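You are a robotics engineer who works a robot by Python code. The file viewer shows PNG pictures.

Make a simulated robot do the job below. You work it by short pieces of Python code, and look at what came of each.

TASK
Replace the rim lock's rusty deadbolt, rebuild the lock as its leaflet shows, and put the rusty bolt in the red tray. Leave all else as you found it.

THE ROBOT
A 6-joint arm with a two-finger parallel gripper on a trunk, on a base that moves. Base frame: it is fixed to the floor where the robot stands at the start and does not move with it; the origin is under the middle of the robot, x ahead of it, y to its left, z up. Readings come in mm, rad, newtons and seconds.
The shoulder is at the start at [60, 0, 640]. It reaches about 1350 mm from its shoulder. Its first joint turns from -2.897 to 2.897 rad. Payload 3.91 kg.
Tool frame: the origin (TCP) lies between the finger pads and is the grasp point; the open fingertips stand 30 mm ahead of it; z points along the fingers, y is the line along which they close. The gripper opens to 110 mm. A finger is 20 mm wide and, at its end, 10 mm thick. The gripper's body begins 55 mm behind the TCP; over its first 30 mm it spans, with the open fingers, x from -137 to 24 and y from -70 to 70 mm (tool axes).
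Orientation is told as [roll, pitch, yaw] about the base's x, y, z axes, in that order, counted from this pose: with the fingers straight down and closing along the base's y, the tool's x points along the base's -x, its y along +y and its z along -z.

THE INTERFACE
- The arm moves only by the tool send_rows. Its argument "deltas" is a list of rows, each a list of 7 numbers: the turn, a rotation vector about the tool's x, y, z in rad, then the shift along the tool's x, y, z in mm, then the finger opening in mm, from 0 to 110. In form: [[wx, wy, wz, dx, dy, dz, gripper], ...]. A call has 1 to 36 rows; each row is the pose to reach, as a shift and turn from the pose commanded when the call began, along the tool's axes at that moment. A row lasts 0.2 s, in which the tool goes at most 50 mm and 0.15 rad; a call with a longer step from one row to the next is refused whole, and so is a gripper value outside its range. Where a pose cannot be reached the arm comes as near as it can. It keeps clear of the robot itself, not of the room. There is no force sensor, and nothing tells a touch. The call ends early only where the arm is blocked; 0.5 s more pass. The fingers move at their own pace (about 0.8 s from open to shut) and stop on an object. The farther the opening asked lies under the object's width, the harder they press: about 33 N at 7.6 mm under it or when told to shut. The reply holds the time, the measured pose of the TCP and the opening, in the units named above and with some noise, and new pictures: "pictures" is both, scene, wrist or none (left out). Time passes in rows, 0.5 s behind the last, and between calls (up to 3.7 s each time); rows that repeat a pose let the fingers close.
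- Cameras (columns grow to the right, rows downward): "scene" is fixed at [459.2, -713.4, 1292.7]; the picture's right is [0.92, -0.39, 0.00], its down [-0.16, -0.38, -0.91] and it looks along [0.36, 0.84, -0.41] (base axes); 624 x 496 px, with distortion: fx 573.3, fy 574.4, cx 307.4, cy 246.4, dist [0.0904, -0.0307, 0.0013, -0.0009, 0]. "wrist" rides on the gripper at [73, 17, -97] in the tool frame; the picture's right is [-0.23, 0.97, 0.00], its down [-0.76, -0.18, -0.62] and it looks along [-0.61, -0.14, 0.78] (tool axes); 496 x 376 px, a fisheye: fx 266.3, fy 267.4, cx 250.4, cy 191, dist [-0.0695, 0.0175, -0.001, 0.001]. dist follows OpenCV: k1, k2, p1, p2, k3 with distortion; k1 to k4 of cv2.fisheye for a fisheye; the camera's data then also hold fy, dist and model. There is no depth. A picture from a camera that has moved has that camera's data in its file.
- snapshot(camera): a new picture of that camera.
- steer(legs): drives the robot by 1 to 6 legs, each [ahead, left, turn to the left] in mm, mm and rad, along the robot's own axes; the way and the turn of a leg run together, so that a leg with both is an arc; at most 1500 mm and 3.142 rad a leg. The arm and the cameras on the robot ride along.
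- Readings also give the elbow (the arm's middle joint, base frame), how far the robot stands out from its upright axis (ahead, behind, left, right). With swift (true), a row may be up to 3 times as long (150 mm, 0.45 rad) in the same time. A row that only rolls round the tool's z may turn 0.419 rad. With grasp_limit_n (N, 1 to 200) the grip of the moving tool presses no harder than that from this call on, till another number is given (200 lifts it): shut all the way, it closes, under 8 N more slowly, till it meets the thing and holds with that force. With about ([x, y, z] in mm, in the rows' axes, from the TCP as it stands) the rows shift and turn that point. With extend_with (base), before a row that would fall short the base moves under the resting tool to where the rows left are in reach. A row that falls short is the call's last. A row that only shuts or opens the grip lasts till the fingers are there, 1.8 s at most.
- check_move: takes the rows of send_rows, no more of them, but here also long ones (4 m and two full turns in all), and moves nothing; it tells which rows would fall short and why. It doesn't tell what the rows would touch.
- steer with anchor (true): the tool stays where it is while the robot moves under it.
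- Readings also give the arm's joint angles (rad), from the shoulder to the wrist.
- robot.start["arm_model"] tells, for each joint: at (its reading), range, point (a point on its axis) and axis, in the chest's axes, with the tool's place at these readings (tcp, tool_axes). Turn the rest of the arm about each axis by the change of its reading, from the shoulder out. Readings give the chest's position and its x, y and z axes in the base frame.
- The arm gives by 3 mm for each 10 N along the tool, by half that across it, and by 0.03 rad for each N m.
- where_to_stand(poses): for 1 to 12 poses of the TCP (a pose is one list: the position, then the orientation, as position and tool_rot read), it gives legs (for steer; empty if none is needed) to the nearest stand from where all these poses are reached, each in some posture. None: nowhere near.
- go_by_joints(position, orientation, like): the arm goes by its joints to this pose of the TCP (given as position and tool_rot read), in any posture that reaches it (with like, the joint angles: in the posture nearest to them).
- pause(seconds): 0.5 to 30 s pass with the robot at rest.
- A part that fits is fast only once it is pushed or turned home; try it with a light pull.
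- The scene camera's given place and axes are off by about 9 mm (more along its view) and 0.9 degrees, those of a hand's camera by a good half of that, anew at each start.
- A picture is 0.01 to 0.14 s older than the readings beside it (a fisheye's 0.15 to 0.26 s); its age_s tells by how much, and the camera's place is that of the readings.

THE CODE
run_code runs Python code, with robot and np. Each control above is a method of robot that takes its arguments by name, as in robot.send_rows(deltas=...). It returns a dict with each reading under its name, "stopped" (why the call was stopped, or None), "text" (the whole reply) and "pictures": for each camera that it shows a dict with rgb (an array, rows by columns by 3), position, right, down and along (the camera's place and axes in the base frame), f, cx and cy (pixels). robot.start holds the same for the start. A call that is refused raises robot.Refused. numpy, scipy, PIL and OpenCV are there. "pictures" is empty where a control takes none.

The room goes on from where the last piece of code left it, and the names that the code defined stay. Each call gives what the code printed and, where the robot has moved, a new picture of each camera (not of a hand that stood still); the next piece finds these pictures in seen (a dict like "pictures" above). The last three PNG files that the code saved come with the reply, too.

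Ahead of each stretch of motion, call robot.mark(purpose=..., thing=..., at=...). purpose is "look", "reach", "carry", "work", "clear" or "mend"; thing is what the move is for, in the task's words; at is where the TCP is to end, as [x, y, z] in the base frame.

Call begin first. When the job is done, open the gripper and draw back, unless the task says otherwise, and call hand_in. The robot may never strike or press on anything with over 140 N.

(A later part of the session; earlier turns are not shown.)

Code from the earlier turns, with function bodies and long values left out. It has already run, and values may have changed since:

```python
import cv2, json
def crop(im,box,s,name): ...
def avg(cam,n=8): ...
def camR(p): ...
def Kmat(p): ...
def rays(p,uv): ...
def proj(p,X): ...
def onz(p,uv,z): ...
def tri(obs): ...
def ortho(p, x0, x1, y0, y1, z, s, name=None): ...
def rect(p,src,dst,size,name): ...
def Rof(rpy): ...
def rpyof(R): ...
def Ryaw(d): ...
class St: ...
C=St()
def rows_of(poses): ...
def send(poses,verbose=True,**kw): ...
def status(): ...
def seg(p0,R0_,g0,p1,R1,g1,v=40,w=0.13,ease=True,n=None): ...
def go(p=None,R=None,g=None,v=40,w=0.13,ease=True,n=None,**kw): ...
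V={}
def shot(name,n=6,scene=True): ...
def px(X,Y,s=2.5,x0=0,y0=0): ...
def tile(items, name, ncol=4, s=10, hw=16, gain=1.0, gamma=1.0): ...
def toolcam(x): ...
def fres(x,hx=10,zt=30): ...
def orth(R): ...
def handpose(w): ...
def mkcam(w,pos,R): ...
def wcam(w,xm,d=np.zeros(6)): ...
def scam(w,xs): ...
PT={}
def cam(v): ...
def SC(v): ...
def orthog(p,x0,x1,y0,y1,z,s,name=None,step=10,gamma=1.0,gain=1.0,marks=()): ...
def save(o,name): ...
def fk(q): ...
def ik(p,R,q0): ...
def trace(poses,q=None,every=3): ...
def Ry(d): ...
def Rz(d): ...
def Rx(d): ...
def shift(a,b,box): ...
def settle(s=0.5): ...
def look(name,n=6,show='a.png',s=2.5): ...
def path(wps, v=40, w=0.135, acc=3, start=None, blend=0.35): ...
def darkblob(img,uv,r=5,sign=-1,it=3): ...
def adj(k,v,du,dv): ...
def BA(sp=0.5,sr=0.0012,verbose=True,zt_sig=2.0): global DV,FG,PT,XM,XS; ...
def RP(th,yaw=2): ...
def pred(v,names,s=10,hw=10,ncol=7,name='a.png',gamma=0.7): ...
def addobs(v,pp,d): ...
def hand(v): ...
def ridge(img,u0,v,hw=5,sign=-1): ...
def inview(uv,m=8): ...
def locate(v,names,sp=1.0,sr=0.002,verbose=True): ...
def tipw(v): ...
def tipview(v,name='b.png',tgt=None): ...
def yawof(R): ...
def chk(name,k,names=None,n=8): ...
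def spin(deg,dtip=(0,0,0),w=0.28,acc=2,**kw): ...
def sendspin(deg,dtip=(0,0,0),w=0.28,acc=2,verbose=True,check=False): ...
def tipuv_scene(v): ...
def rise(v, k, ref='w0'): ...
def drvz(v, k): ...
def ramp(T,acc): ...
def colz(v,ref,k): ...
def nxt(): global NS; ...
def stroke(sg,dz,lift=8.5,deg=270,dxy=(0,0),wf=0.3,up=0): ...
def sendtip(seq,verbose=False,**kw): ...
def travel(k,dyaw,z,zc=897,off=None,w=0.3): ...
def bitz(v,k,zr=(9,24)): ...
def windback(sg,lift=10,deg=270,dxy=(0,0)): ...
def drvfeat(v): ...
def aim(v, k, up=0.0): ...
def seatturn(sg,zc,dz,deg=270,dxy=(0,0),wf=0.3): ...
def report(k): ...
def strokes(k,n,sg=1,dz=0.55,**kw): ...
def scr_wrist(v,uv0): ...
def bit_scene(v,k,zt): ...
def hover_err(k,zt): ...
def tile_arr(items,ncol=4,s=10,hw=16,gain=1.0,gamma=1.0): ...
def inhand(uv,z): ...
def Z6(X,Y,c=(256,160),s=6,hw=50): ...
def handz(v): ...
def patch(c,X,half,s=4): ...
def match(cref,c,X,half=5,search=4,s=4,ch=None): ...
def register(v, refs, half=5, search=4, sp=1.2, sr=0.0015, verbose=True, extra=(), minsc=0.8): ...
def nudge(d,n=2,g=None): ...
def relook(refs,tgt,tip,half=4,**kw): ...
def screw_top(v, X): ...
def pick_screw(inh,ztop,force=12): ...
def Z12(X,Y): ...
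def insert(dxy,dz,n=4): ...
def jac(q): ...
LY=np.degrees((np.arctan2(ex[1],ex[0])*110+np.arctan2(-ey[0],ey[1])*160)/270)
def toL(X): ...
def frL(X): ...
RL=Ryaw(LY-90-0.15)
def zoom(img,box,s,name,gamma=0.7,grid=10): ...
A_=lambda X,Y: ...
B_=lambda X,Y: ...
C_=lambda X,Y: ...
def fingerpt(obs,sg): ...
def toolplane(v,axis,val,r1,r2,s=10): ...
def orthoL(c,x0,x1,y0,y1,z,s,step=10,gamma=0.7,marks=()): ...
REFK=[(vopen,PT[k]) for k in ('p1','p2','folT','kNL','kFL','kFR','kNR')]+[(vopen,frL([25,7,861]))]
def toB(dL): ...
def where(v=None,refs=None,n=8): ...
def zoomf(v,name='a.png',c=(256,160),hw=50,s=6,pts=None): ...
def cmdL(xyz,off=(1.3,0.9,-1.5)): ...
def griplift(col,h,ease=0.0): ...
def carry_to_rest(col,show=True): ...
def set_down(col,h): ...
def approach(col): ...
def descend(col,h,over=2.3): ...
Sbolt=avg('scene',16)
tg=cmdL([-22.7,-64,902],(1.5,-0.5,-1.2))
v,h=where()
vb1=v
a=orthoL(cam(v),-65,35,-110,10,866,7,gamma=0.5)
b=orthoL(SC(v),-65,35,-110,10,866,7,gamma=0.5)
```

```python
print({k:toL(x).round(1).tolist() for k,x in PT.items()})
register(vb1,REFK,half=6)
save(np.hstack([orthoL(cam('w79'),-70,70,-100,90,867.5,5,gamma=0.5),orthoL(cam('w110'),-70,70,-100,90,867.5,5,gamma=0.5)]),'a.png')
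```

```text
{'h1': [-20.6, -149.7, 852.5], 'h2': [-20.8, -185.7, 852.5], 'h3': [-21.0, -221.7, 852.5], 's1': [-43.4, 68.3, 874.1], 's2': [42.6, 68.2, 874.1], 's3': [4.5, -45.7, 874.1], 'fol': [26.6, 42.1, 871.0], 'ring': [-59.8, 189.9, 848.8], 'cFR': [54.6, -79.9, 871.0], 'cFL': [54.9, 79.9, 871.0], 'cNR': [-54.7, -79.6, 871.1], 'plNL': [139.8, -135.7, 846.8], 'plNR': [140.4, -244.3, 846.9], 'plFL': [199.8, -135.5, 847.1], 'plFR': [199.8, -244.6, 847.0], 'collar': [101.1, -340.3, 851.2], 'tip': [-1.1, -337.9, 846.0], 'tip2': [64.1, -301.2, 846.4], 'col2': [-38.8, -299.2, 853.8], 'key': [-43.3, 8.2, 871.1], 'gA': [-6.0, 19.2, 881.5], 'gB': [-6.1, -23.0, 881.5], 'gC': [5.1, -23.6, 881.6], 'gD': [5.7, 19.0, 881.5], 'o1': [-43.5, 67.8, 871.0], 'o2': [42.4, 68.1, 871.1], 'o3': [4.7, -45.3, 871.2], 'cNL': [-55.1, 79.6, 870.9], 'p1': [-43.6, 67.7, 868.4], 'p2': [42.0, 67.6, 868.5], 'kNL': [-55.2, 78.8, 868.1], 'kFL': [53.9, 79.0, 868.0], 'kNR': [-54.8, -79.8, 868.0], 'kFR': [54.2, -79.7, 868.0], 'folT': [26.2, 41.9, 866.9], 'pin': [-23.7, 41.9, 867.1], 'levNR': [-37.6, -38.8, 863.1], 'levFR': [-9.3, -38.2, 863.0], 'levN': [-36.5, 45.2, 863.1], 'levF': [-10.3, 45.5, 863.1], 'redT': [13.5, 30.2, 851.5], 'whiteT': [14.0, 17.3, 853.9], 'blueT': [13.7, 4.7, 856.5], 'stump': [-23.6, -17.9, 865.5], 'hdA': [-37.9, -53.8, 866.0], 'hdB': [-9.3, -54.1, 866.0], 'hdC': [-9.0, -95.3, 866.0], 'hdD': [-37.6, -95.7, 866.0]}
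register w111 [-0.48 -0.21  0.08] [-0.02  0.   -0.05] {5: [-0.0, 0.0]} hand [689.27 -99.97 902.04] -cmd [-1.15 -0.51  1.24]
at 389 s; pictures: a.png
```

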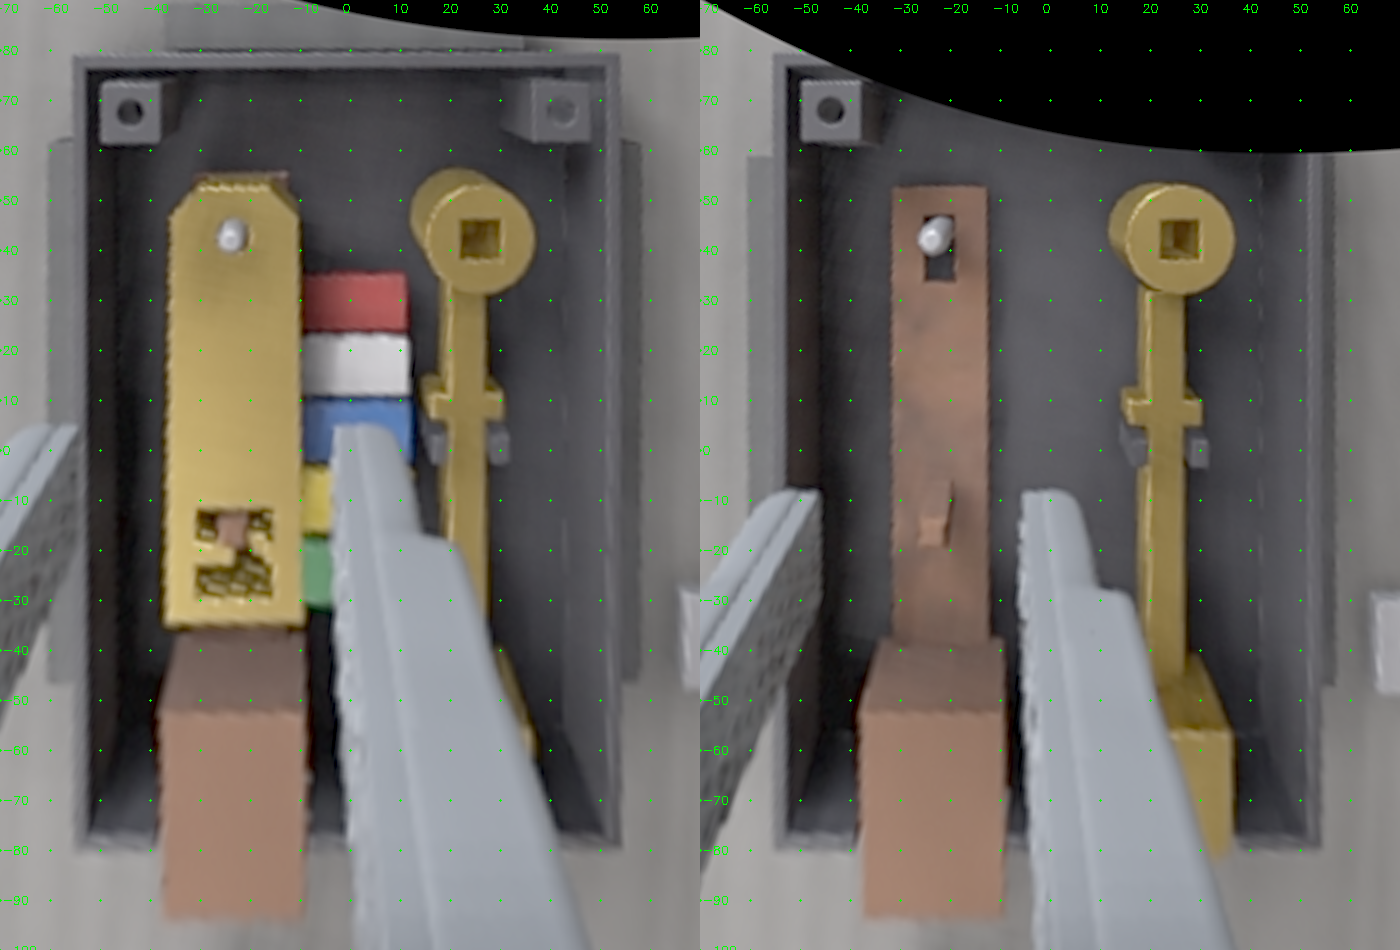

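```python
c=cam(vb1)
uvp=proj(c,frL([4.8,-46.0,866]))[0]
print(uvp, proj(c,frL([4.7,-45.3,868.3])))
R_=[('w110',frL([-23.6,-17.7,865.5])),('w110',frL([-37.9,-53.8,866])),('w110',frL([-9.3,-54.1,866])),('w110',frL([-37.6,-95.6,866])),('w110',frL([-9.2,-95.4,866])),('w110',frL([25.5,3.5,858])),('w110',frL([54.2,-79.7,868])),REFK[5],REFK[7]]
register(vb1,R_,half=5,extra=[(frL([4.7,-45.3,868.3]),uvp)],minsc=0.7)
print(toL(hand(vb1)[0]),toL(REFK[7][1]))
save(np.hstack([orthoL(cam(vb1),-65,65,-110,10,868,6,gamma=0.5,marks=[(4.7,-45.3),(54.2,-79.7)]),orthoL(cam('w110'),-65,65,-110,10,868,6,gamma=0.5)]),'a.png')
```

```text
[297.64 105.06] [[297.92 105.37]]
register w111 [-0.61 -0.25  0.57] [-0.1   0.37  4.46] {'x': [0.6, 0.0], 0: [0.0, 0.9], 1: [-0.9, -1.5], 3: [0.4, 0.7], 4: [3.3, -0.2], 5: [-0.8, -2.0], 6: [-0.2, 0.2], 7: [-0.1, 0.0]} hand [ 689.14 -100.02  902.53] -cmd [-1.27 -0.56  1.73]
[-22.51 -65.07 902.53] [ 25.   7. 861.]
at 389 s; pictures: a.png
```

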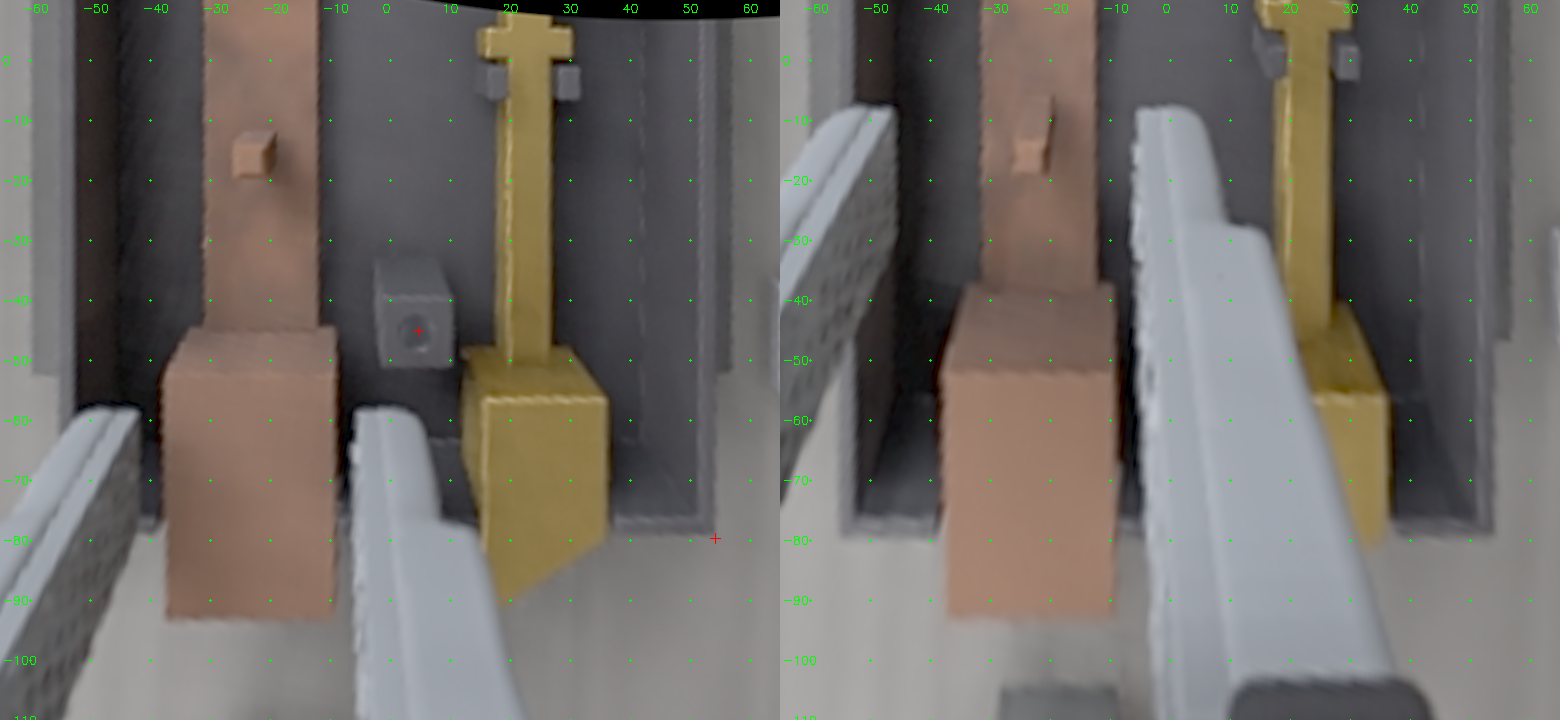

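```python
register(vb1,[R_[0],R_[6],REFK[5],REFK[7]],half=5,extra=[(frL([4.7,-45.3,868.3]),uvp)],minsc=0.7)
def onref(v,xy,z,z0):  # point seen at xy in an ortho at z0, put on height z
    c=cam(v); return onz(c,proj(c,frL([*xy,z0])),z)[0]
REFF=[(vb1,frL([4.7,-45.3,868.3])),(vb1,frL([25,7,861])),(vb1,frL([53,-78.5,868])),(vb1,onref(vb1,(35.5,-56.5),866,868)),(vb1,onref(vb1,(16,-56.5),866,868))]
h=toL(hand(vb1)[0])
d=toB([-22.7-h[0]+0.2,-63.8-h[1],0]); d[2]=883-C.p[2]
send([(C.p+d*[min(1,2*s),min(1,2*s),s],RL,33.5) for s in ramp(4,1.5)],verbose=False)
v=nxt(); settle(); shot(v,8); register(v,REFF,half=6); print(toL(hand(v)[0]),C.last['position'][2]-C.p[2]); zoomf(v,hw=100,s=3,c=(256,135))
```

```text
register w111 [-0.55 -0.38  0.29] [0.18 0.36 1.93] {'x': [0.4, -0.1], 0: [-0.4, 0.8], 1: [0.0, -0.0], 2: [0.0, -0.2]} hand [ 689.2  -100.14  902.25] -cmd [-1.21 -0.69  1.45]
register w112 [-0.06  0.25 -0.14] [0.08 0.07 0.4 ] {0: [-0.3, 0.2], 2: [-0.0, -0.1], 3: [0.1, -0.1], 4: [0.2, -0.0]} hand [688.94 -99.67 884.55] -cmd [-1.38 -1.61  1.55]
[-22.7  -64.72 884.55] 0.6000000000000227
at 391 s; pictures: scene, wrist, a.png
```

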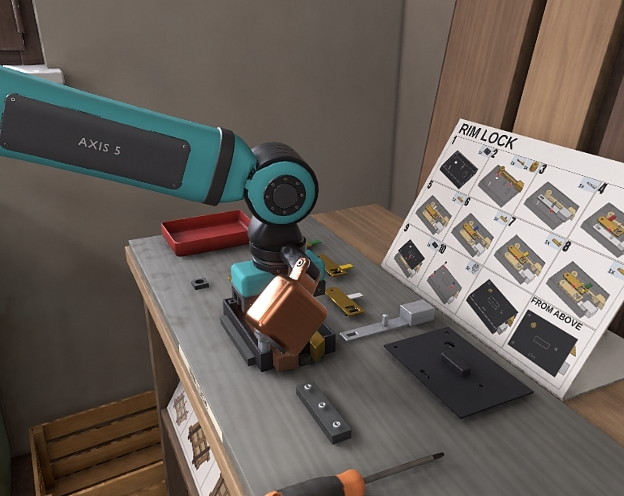

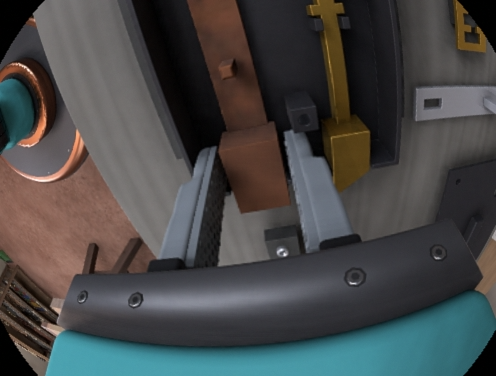

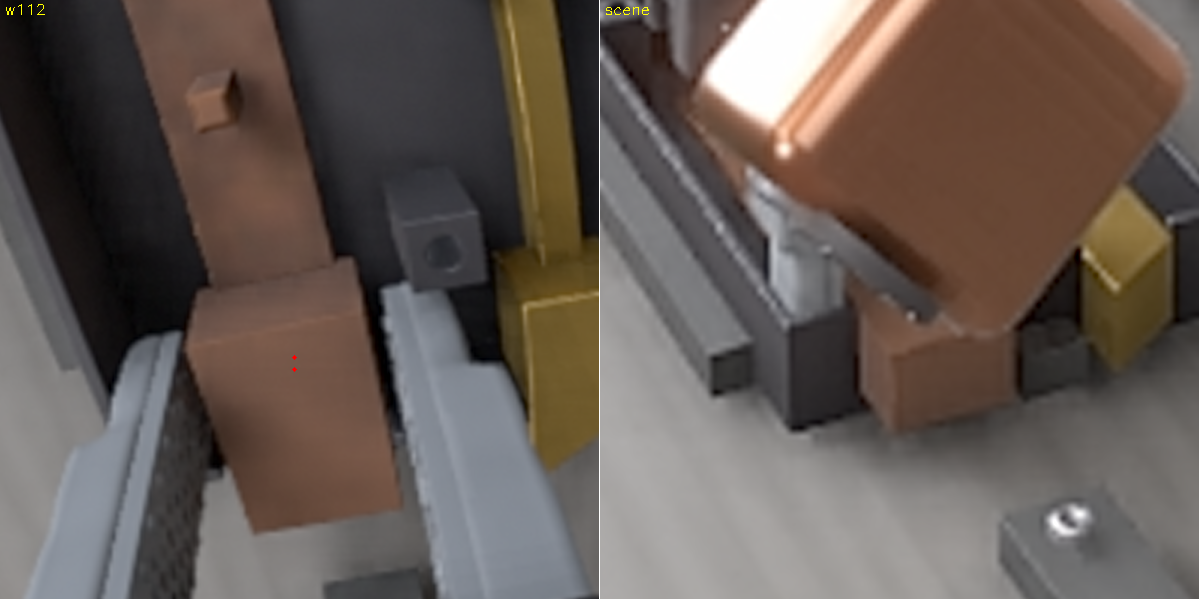

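```python
send([(C.p,RL,0)],grasp_limit_n=30,verbose=False)
v=nxt(); settle(); shot(v,10); register(v,REFF,half=6); vbg=v; BOLT_CMD=C.p.copy(); print(v,toL(hand(v)[0]),yawof(hand(v)[1])-LY+90,C.last['position'][2]-C.p[2],C.last['gripper_width']); zoomf(v,hw=100,s=3,c=(256,135))
save(np.hstack([orthoL(cam(x),-65,45,-110,20,866,6,gamma=0.5) for x in ('w112',v)]),'b.png')
```

```text
register w113 [-0.01  0.11 -0.16] [0.05 0.05 0.3 ] {0: [-0.3, 0.1], 2: [-0.0, -0.0], 3: [0.0, -0.1], 4: [0.3, -0.0]} hand [688.93 -99.68 884.51] -cmd [-1.39 -1.62  1.51]
w113 [-22.71 -64.73 884.51] -0.1317295056527854 0.6000000000000227 28.8
at 392 s; pictures: scene, wrist, a.png, b.png
```

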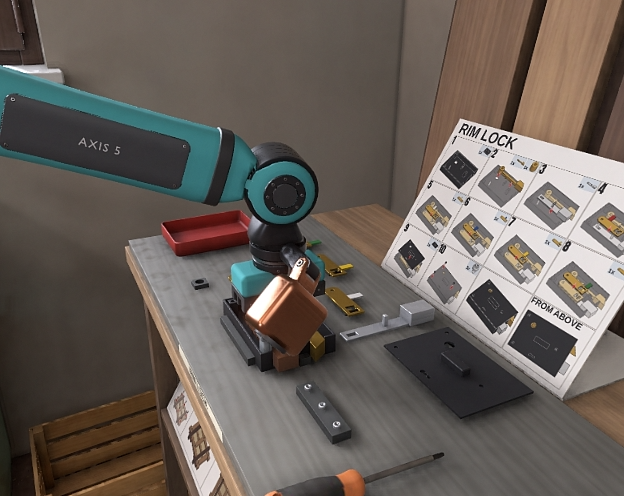

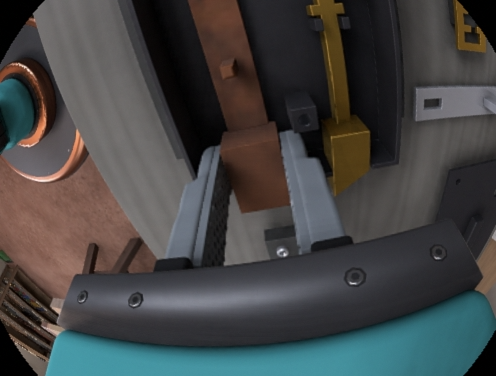

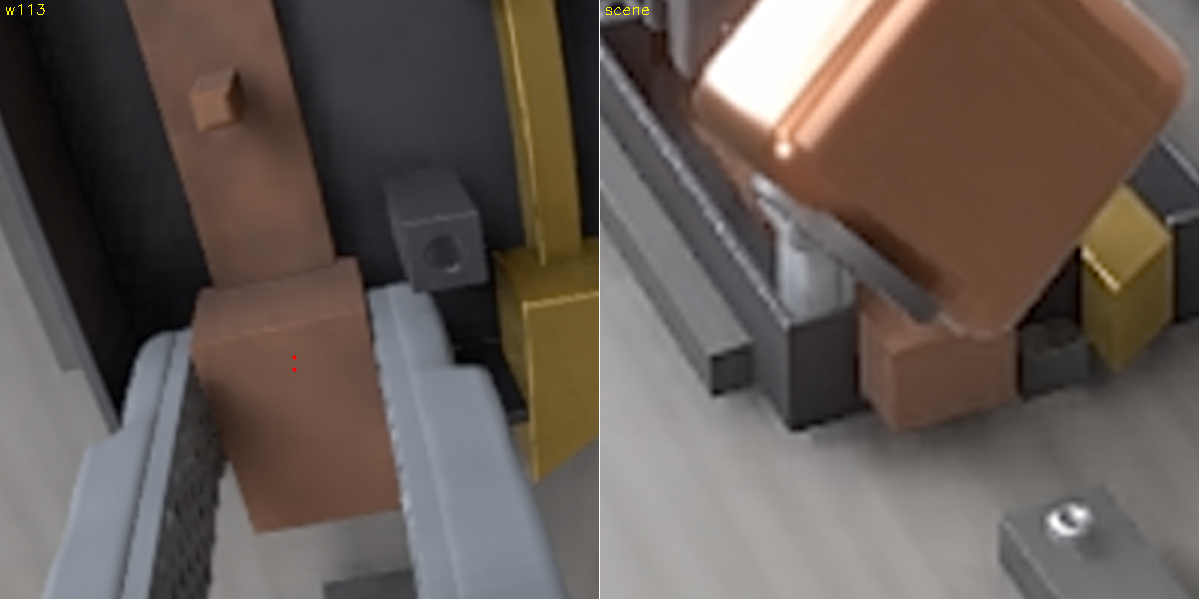

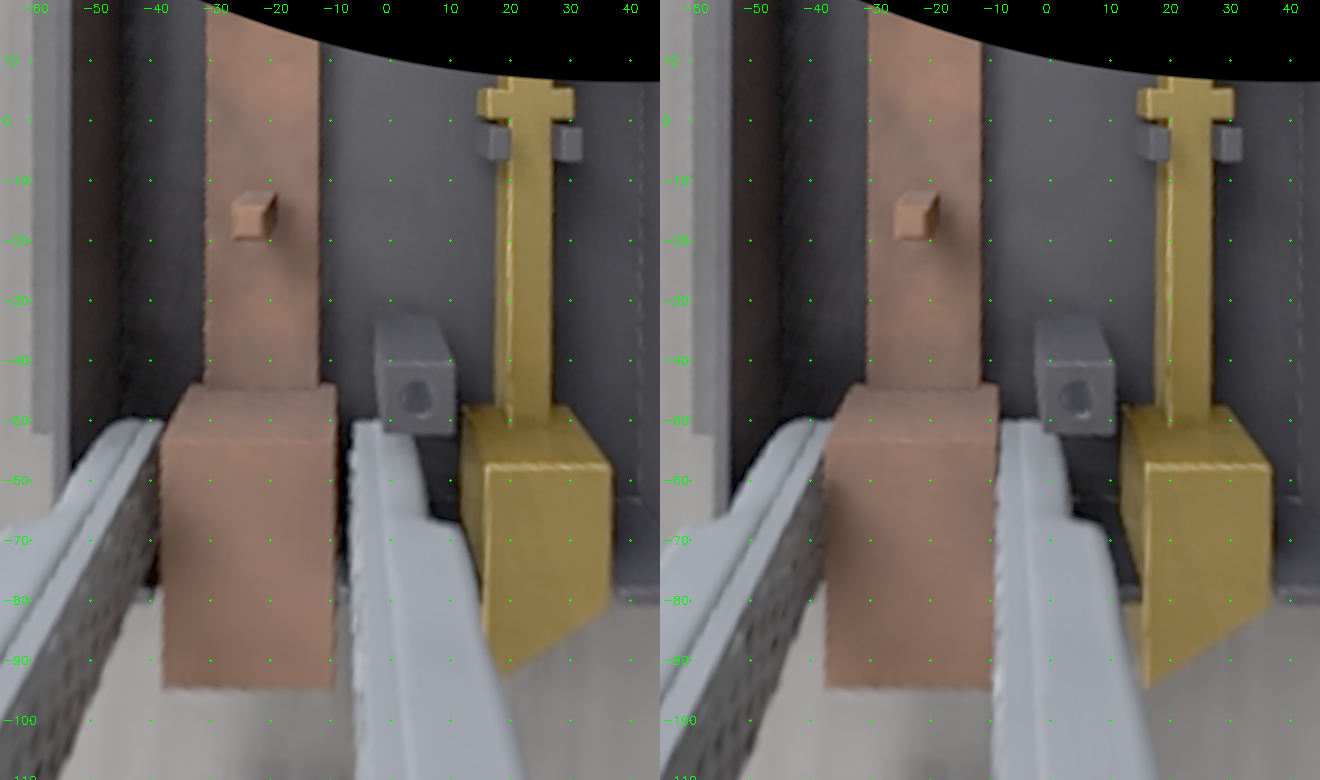

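```python
robot.mark(purpose='carry',thing='rusty bolt',at=frL([15,360,885]).round().tolist())
p0=C.p.copy()
send([(p0+np.array([0.3,0.3,0])*min(1,3*s)+[0,0,12*s],RL,0) for s in ramp(3,1.5)],verbose=False)
v=nxt(); settle(); shot(v,8); register(v,REFF,half=6); print(v,toL(hand(v)[0]),yawof(hand(v)[1])-LY+90,C.last['position'][2]-C.p[2],C.last['gripper_width']); zoomf(v,hw=100,s=3,c=(256,135))
```

```text
register w114 [-0.97  0.09 -1.54] [ 0.03  0.12 -0.05] {0: [-0.1, -0.0], 2: [-0.1, 0.0], 3: [-0.0, -0.0], 4: [0.2, -0.0]} hand [688.97 -98.61 896.03] -cmd [-1.65 -0.85  1.03]
w114 [-22.63 -63.66 896.03] -0.1334839356788109 2.1000000000000227 28.8
at 394 s; pictures: scene, wrist, a.png
```

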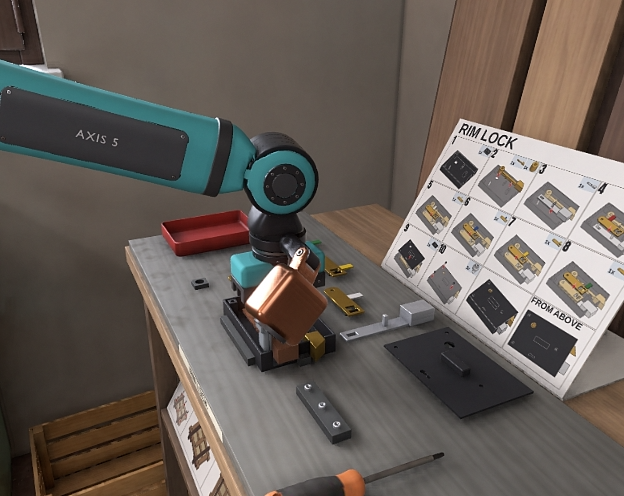

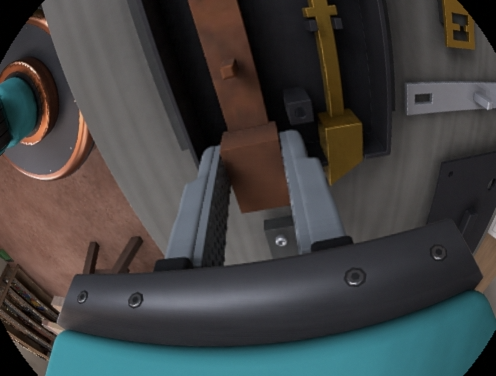

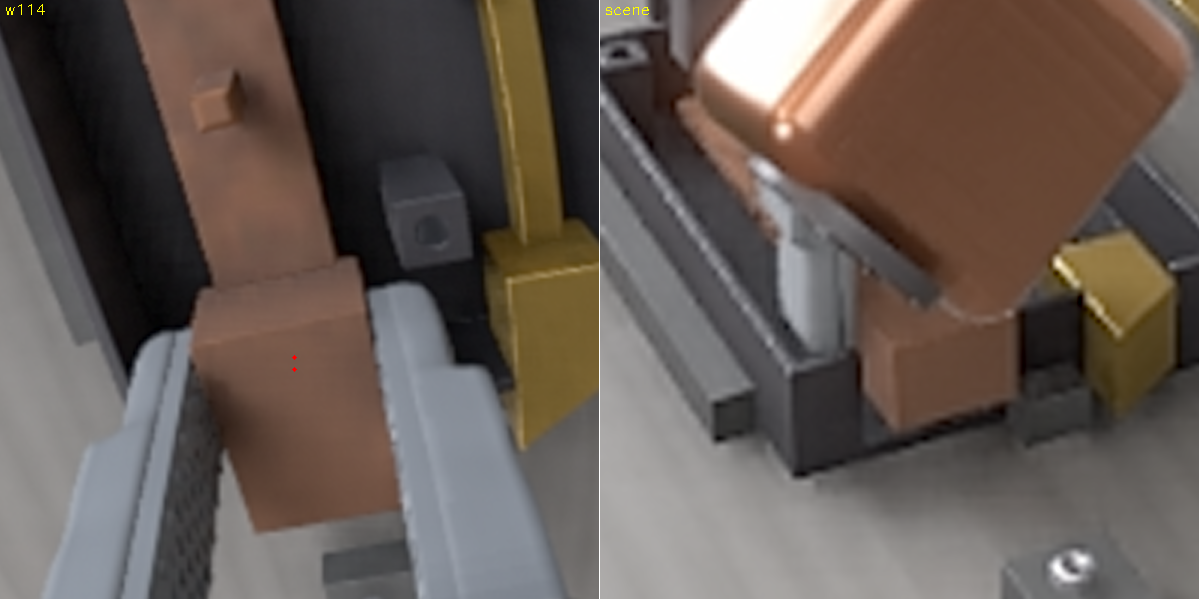

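```python
Xc=frL([15,360,850]); L_=[]
for k,w in V.items():
    try:
        c=cam(k); uv=proj(c,Xc)[0]
        if inview(uv,10) and (Xc-c['position'])@c['along']>0: L_.append((k,uv.round().tolist(),toL(c['position']).round().tolist()))
    except Exception as e: pass
print(L_)
S=SC('w114')
us=proj(S,frL([15,360,860]))[0]; print(us)
a=tile_arr([(V['w25']['S']['f32'],tuple(us),'w25')],s=10,hw=64,gamma=0.7); save(a[240:1040],'a.png')
```

```text
[('w0', [349.0, 210.0], [-226.0, 300.0, 1083.0]), ('S', [222.0, 230.0], [-273.0, -663.0, 1290.0]), ('w10', [12.0, 103.0], [75.0, -43.0, 1154.0]), ('w14', [84.0, 228.0], [62.0, -92.0, 1137.0]), ('w16', [83.0, 230.0], [63.0, -88.0, 1137.0]), ('w18', [84.0, 228.0], [62.0, -91.0, 1138.0]), ('w19', [83.0, 228.0], [61.0, -88.0, 1138.0]), ('w20', [83.0, 229.0], [64.0, -88.0, 1137.0]), ('w21', [83.0, 229.0], [61.0, -90.0, 1140.0]), ('w22', [86.0, 223.0], [62.0, -90.0, 1149.0]), ('w23', [83.0, 227.0], [63.0, -91.0, 1139.0]), ('w24', [83.0, 227.0], [63.0, -88.0, 1139.0]), ('w25', [54.0, 114.0], [116.0, 73.0, 1144.0]), ('w26', [51.0, 120.0], [118.0, 72.0, 1137.0]), ('w27', [101.0, 198.0], [111.0, 37.0, 1136.0]), ('w28', [101.0, 196.0], [108.0, 35.0, 1136.0]), ('w29', [102.0, 196.0], [109.0, 36.0, 1140.0]), ('w32', [102.0, 195.0], [105.0, 34.0, 1138.0]), ('w33', [101.0, 194.0], [103.0, 34.0, 1138.0]), ('w34', [101.0, 194.0], [107.0, 33.0, 1140.0]), ('w35', [102.0, 194.0], [104.0, 33.0, 1140.0]), ('w36', [42.0, 62.0], [29.0, 72.0, 1142.0]), ('w37', [67.0, 157.0], [19.0, 35.0, 1136.0]), ('w38', [67.0, 157.0], [18.0, 34.0, 1136.0]), ('w39', [67.0, 157.0], [20.0, 35.0, 1137.0]), ('w40', [70.0, 155.0], [19.0, 35.0, 1141.0]), ('w41', [43.0, 61.0], [28.0, 71.0, 1144.0]), ('w42', [68.0, 157.0], [20.0, 35.0, 1137.0]), ('w43', [44.0, 61.0], [27.0, 72.0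, 1145.0]), ('w44', [67.0, 156.0], [21.0, 34.0, 1138.0]), ('w45', [44.0, 60.0], [27.0, 72.0, 1145.0]), ('w46', [67.0, 157.0], [23.0, 36.0, 1139.0]), ('w47', [45.0, 62.0], [29.0, 73.0, 1147.0])]
[211.68 231.94]
at 394 s; pictures: a.png
```

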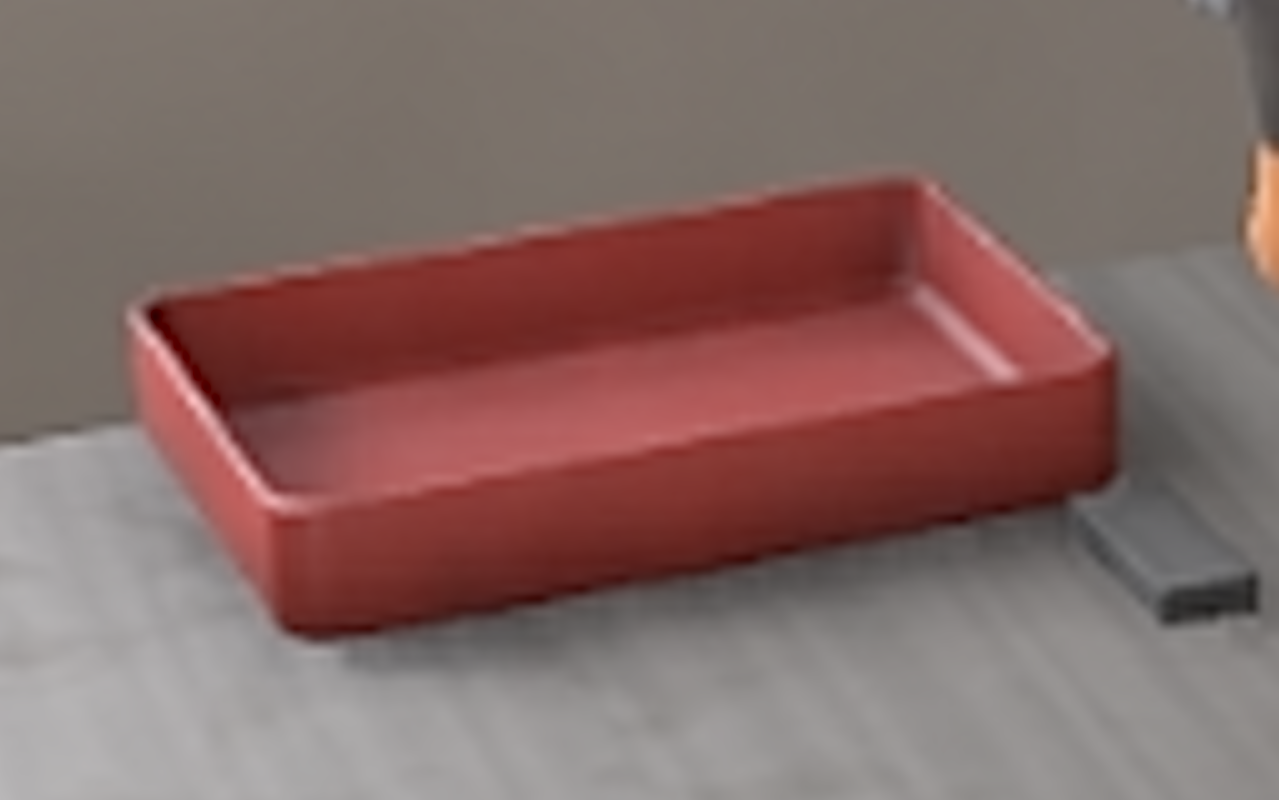

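```python
T=[orthoL(c,-100,130,280,450,871,3,step=20,gamma=0.7) for c in (SC('w25'),cam('w0'),cam('w28'),cam('w37'))]
save(np.vstack([np.hstack(T[:2]),np.hstack(T[2:])]),'a.png')
```

```text
at 394 s; pictures: a.png
```

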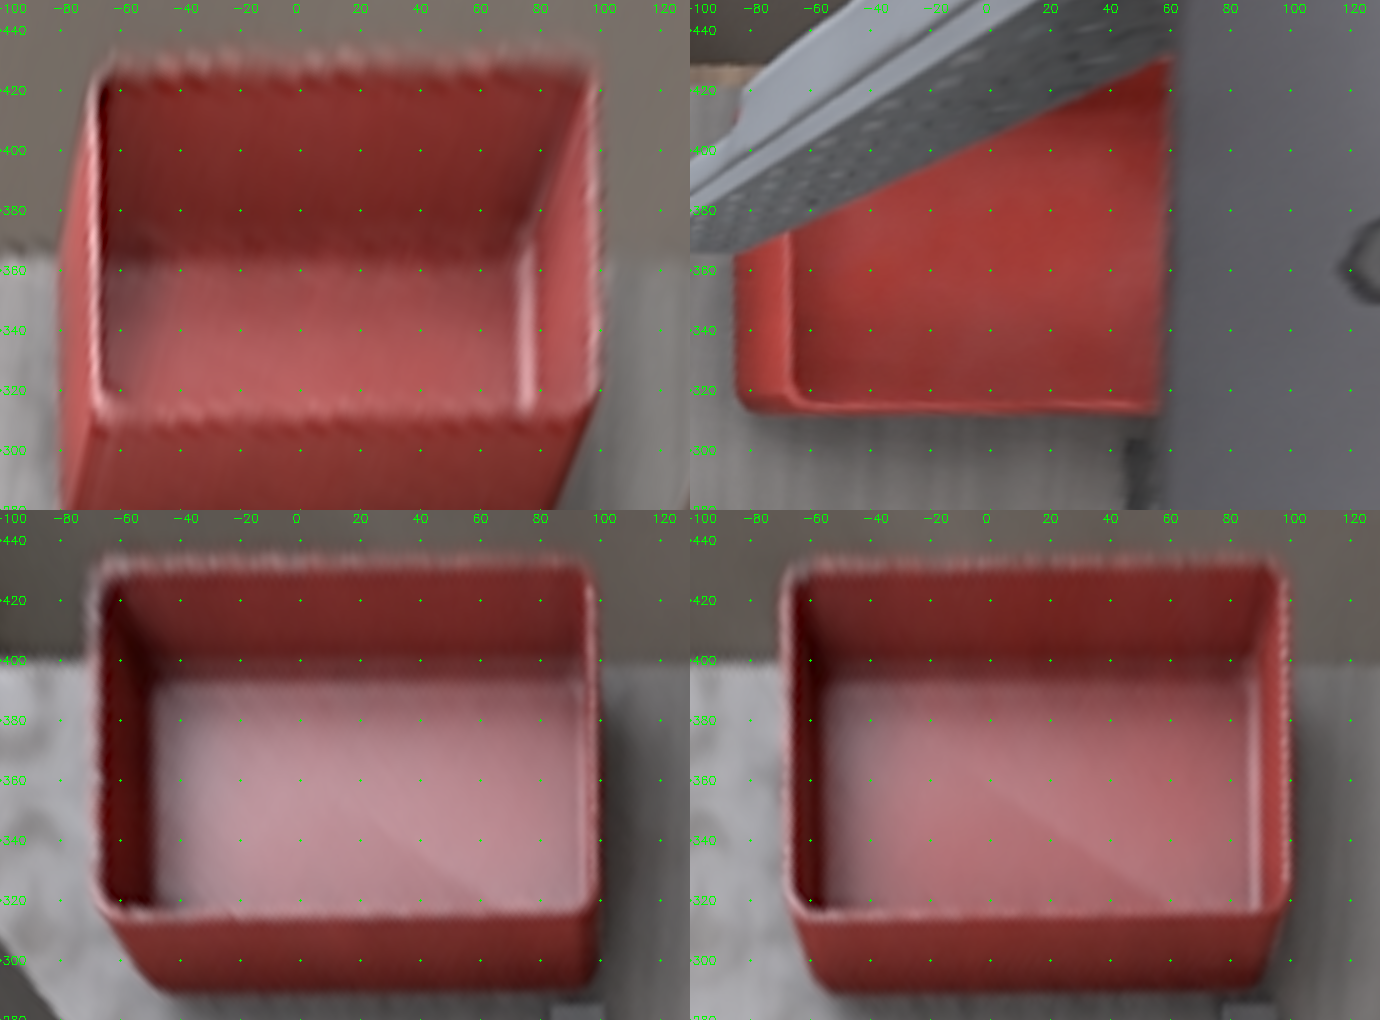

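```python
print('wall foot',toL(onz(SC('w114'),[[20,458]],0)[0]))
RX=Ryaw(LY)
tg=cmdL([58.5,373.8,917],(1.3,1.0,-1.0))
robot.mark(purpose='carry',thing='rusty bolt',at=frL([58.5,373.8,884]).round().tolist())
up=[(np.array([C.p[0],C.p[1]-0.3,z]),RL,0) for z in (897,900.5,904.5,909,914)]
rows=up+path([(up[-1][0]+[0,3,18],RL,0),(frL([0,90,945]),Ryaw(LY-62),0),(tg+[-3,-25,16],RX,0),(tg,RX,0)],v=40,acc=2.5,start=up[-1])
print(len(rows)); send(rows,verbose=False)
v=nxt(); settle(); shot(v,6); print(v,toL(hand(v)[0]),C.last['gripper_width'])
save(np.hstack([orthoL(cam(v),-100,130,280,450,873,3,step=20),orthoL(SC(v),-100,130,280,450,873,3,step=20)]),'a.png')
```

```text
wall foot [-452.69  923.56    0.  ]
21
w115 [ 55.69 372.91 916.76] 28.8
at 400 s; pictures: scene, wrist, a.png
```

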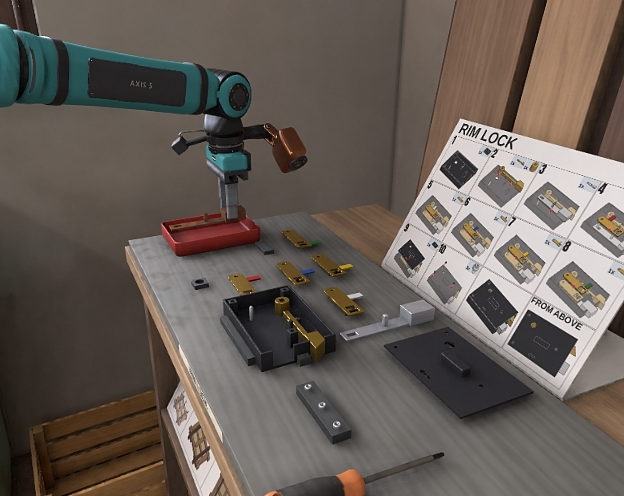

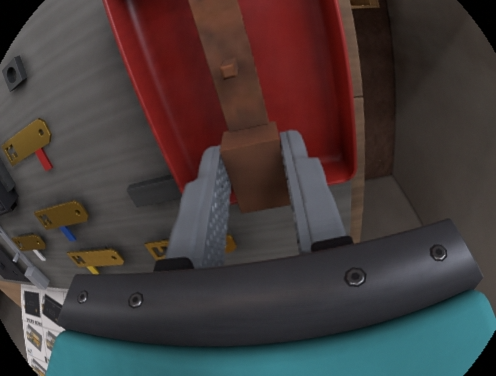

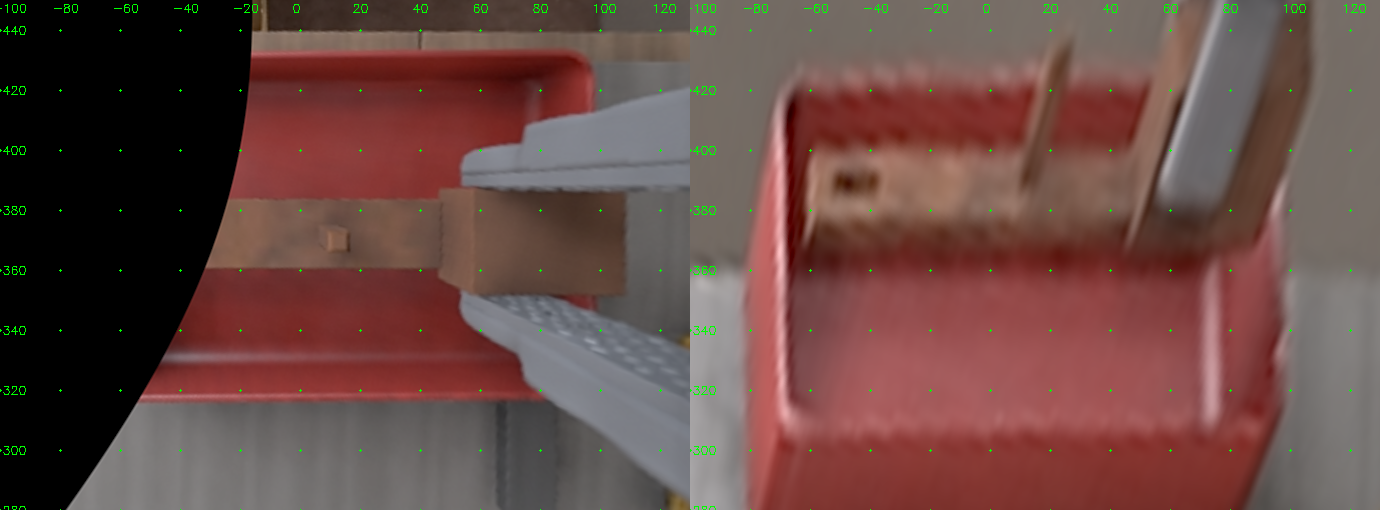

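```python
d=toB([3,0,0]); d[2]=882.0-C.p[2]; p0=C.p.copy()
send([(p0+d*[min(1,3*s),min(1,3*s),s],RX,0) for s in ramp(4,2)],verbose=False)
v=nxt(); settle(); shot(v,6); print(v,toL(hand(v)[0]),C.last['position'][2]-C.p[2],C.last['gripper_width'])
zoomf(v,hw=110,s=3,c=(256,120))
```

```text
w116 [ 58.63 372.85 884.65] 2.2999999999999545 28.8
at 402 s; pictures: scene, wrist, a.png
```

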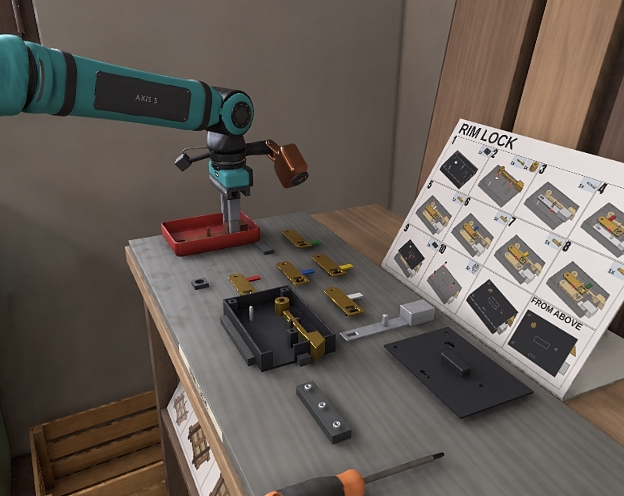

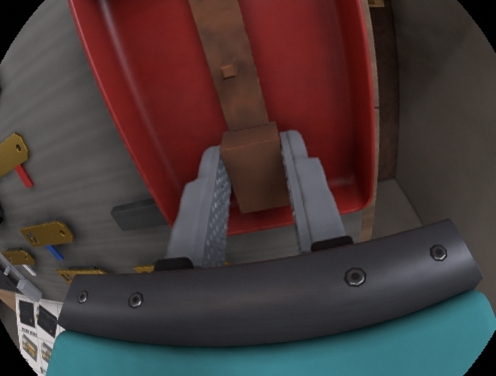

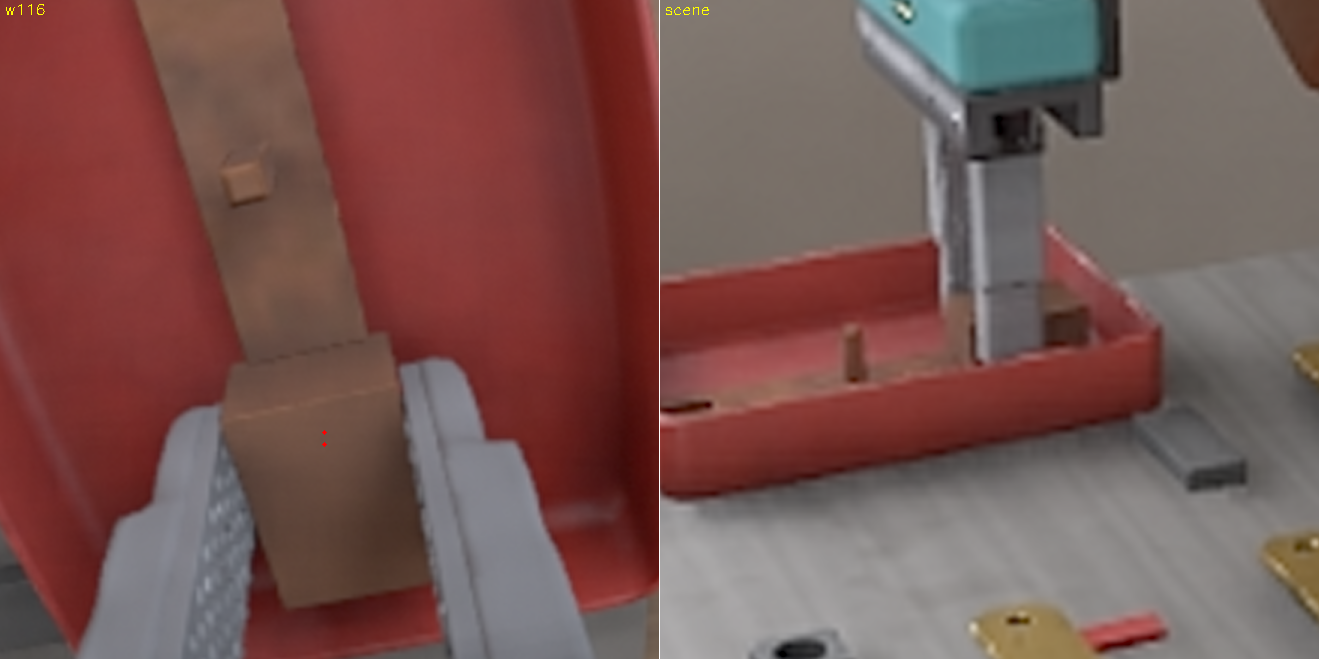

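```python
def track(v0,v1,uv,hw=8,sr=6,s=4):
    A=tile_arr([(V[v0]['f32'],uv,'')],s=s,hw=hw)[:-1,:-1]; B=tile_arr([(V[v1]['f32'],uv,'')],s=s,hw=hw+sr)[:-1,:-1]
    m=cv2.matchTemplate(np.float32(B),np.float32(A),cv2.TM_CCOEFF_NORMED); _,sc,_,(i,j)=cv2.minMaxLoc(m); return np.round([i/s-sr,j/s-sr,sc],2)
for v in ('w114','w115','w116'): print(v,[track('w113',v,uv).tolist() for uv in ((228,68),(243,211),(222,151),(275,123))])
save(np.vstack([tile_arr([(V[v]['f32'],uv,v) for v in ('w113','w114','w115','w116')],s=10,hw=16,gamma=0.7) for uv in ((228,68),(243,205),(270,133))]),'a.png')
```

```text
w114 [[-0.25, 0.0, 0.98], [0.25, 0.0, 1.0], [0.0, -0.25, 0.98], [0.25, -0.25, 0.99]]
w115 [[4.25, -1.25, 0.79], [-1.5, 0.75, 0.74], [0.25, -0.5, 0.9], [1.25, 0.0, 0.46]]
w116 [[3.25, -0.75, 0.75], [-6.0, 6.0, 0.3], [0.25, -0.25, 0.9], [0.5, 0.75, 0.66]]
at 402 s; pictures: a.png
```

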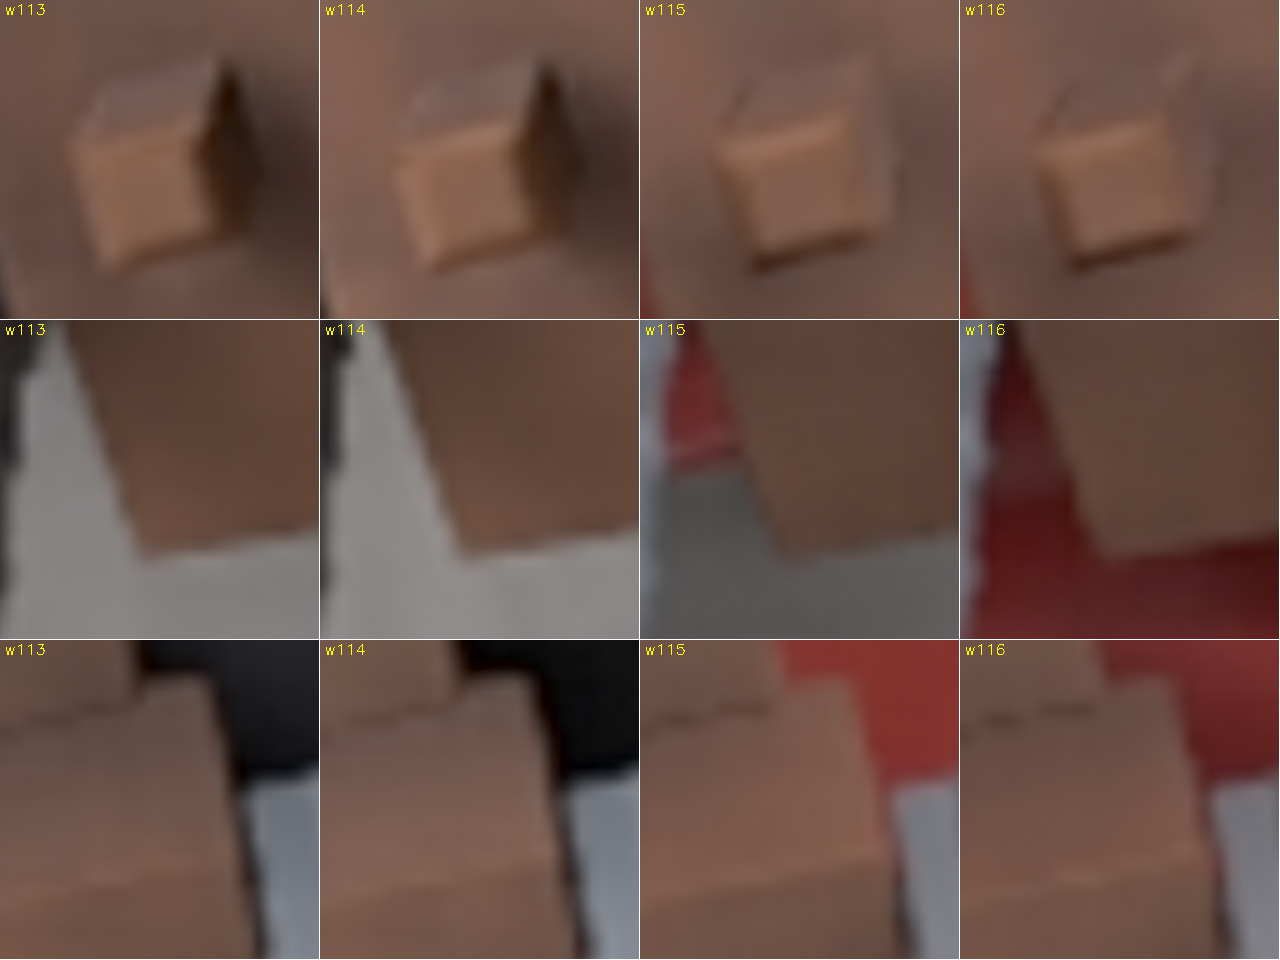

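```python
Xc=frL([205,-55.5,863]); L_=[]
for k,w in V.items():
    try:
        c=cam(k); uv=proj(c,Xc)[0]
        if inview(uv,10) and (Xc-c['position'])@c['along']>0: L_.append((k,uv.round().tolist(),toL(c['position']).round().tolist()))
    except Exception as e: pass
print(L_)
T=[orthoL(c,65,250,-90,-20,863,7,step=10,gamma=0.9) for c in (SC('w116'),cam('w74'),cam('w25'))]
save(np.vstack(T),'a.png')
T=[orthoL(c,65,250,-90,-20,845,7,step=10,gamma=0.9) for c in (SC('w116'),cam('w111'),cam('w25'))]
save(np.vstack(T),'b.png')
```

```text
[('w2', [364.0, 239.0], [-30.0, -130.0, 1043.0]), ('w8', [116.0, 91.0], [-214.0, -314.0, 933.0]), ('w9', [111.0, 95.0], [-194.0, -314.0, 931.0]), ('w13', [403.0, 134.0], [-15.0, 30.0, 1135.0]), ('w30', [407.0, 123.0], [79.0, 138.0, 1145.0]), ('w31', [409.0, 119.0], [76.0, 132.0, 1141.0]), ('w48', [112.0, 96.0], [-194.0, -315.0, 939.0]), ('w49', [110.0, 93.0], [-192.0, -315.0, 930.0]), ('w59', [440.0, 226.0], [60.0, 136.0, 1002.0]), ('w60', [446.0, 231.0], [57.0, 136.0, 992.0]), ('w61', [447.0, 227.0], [55.0, 136.0, 997.0]), ('w74', [485.0, 155.0], [15.0, 66.0, 1008.0]), ('w102', [388.0, 255.0], [137.0, 118.0, 974.0])]
at 402 s; pictures: a.png, b.png
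```

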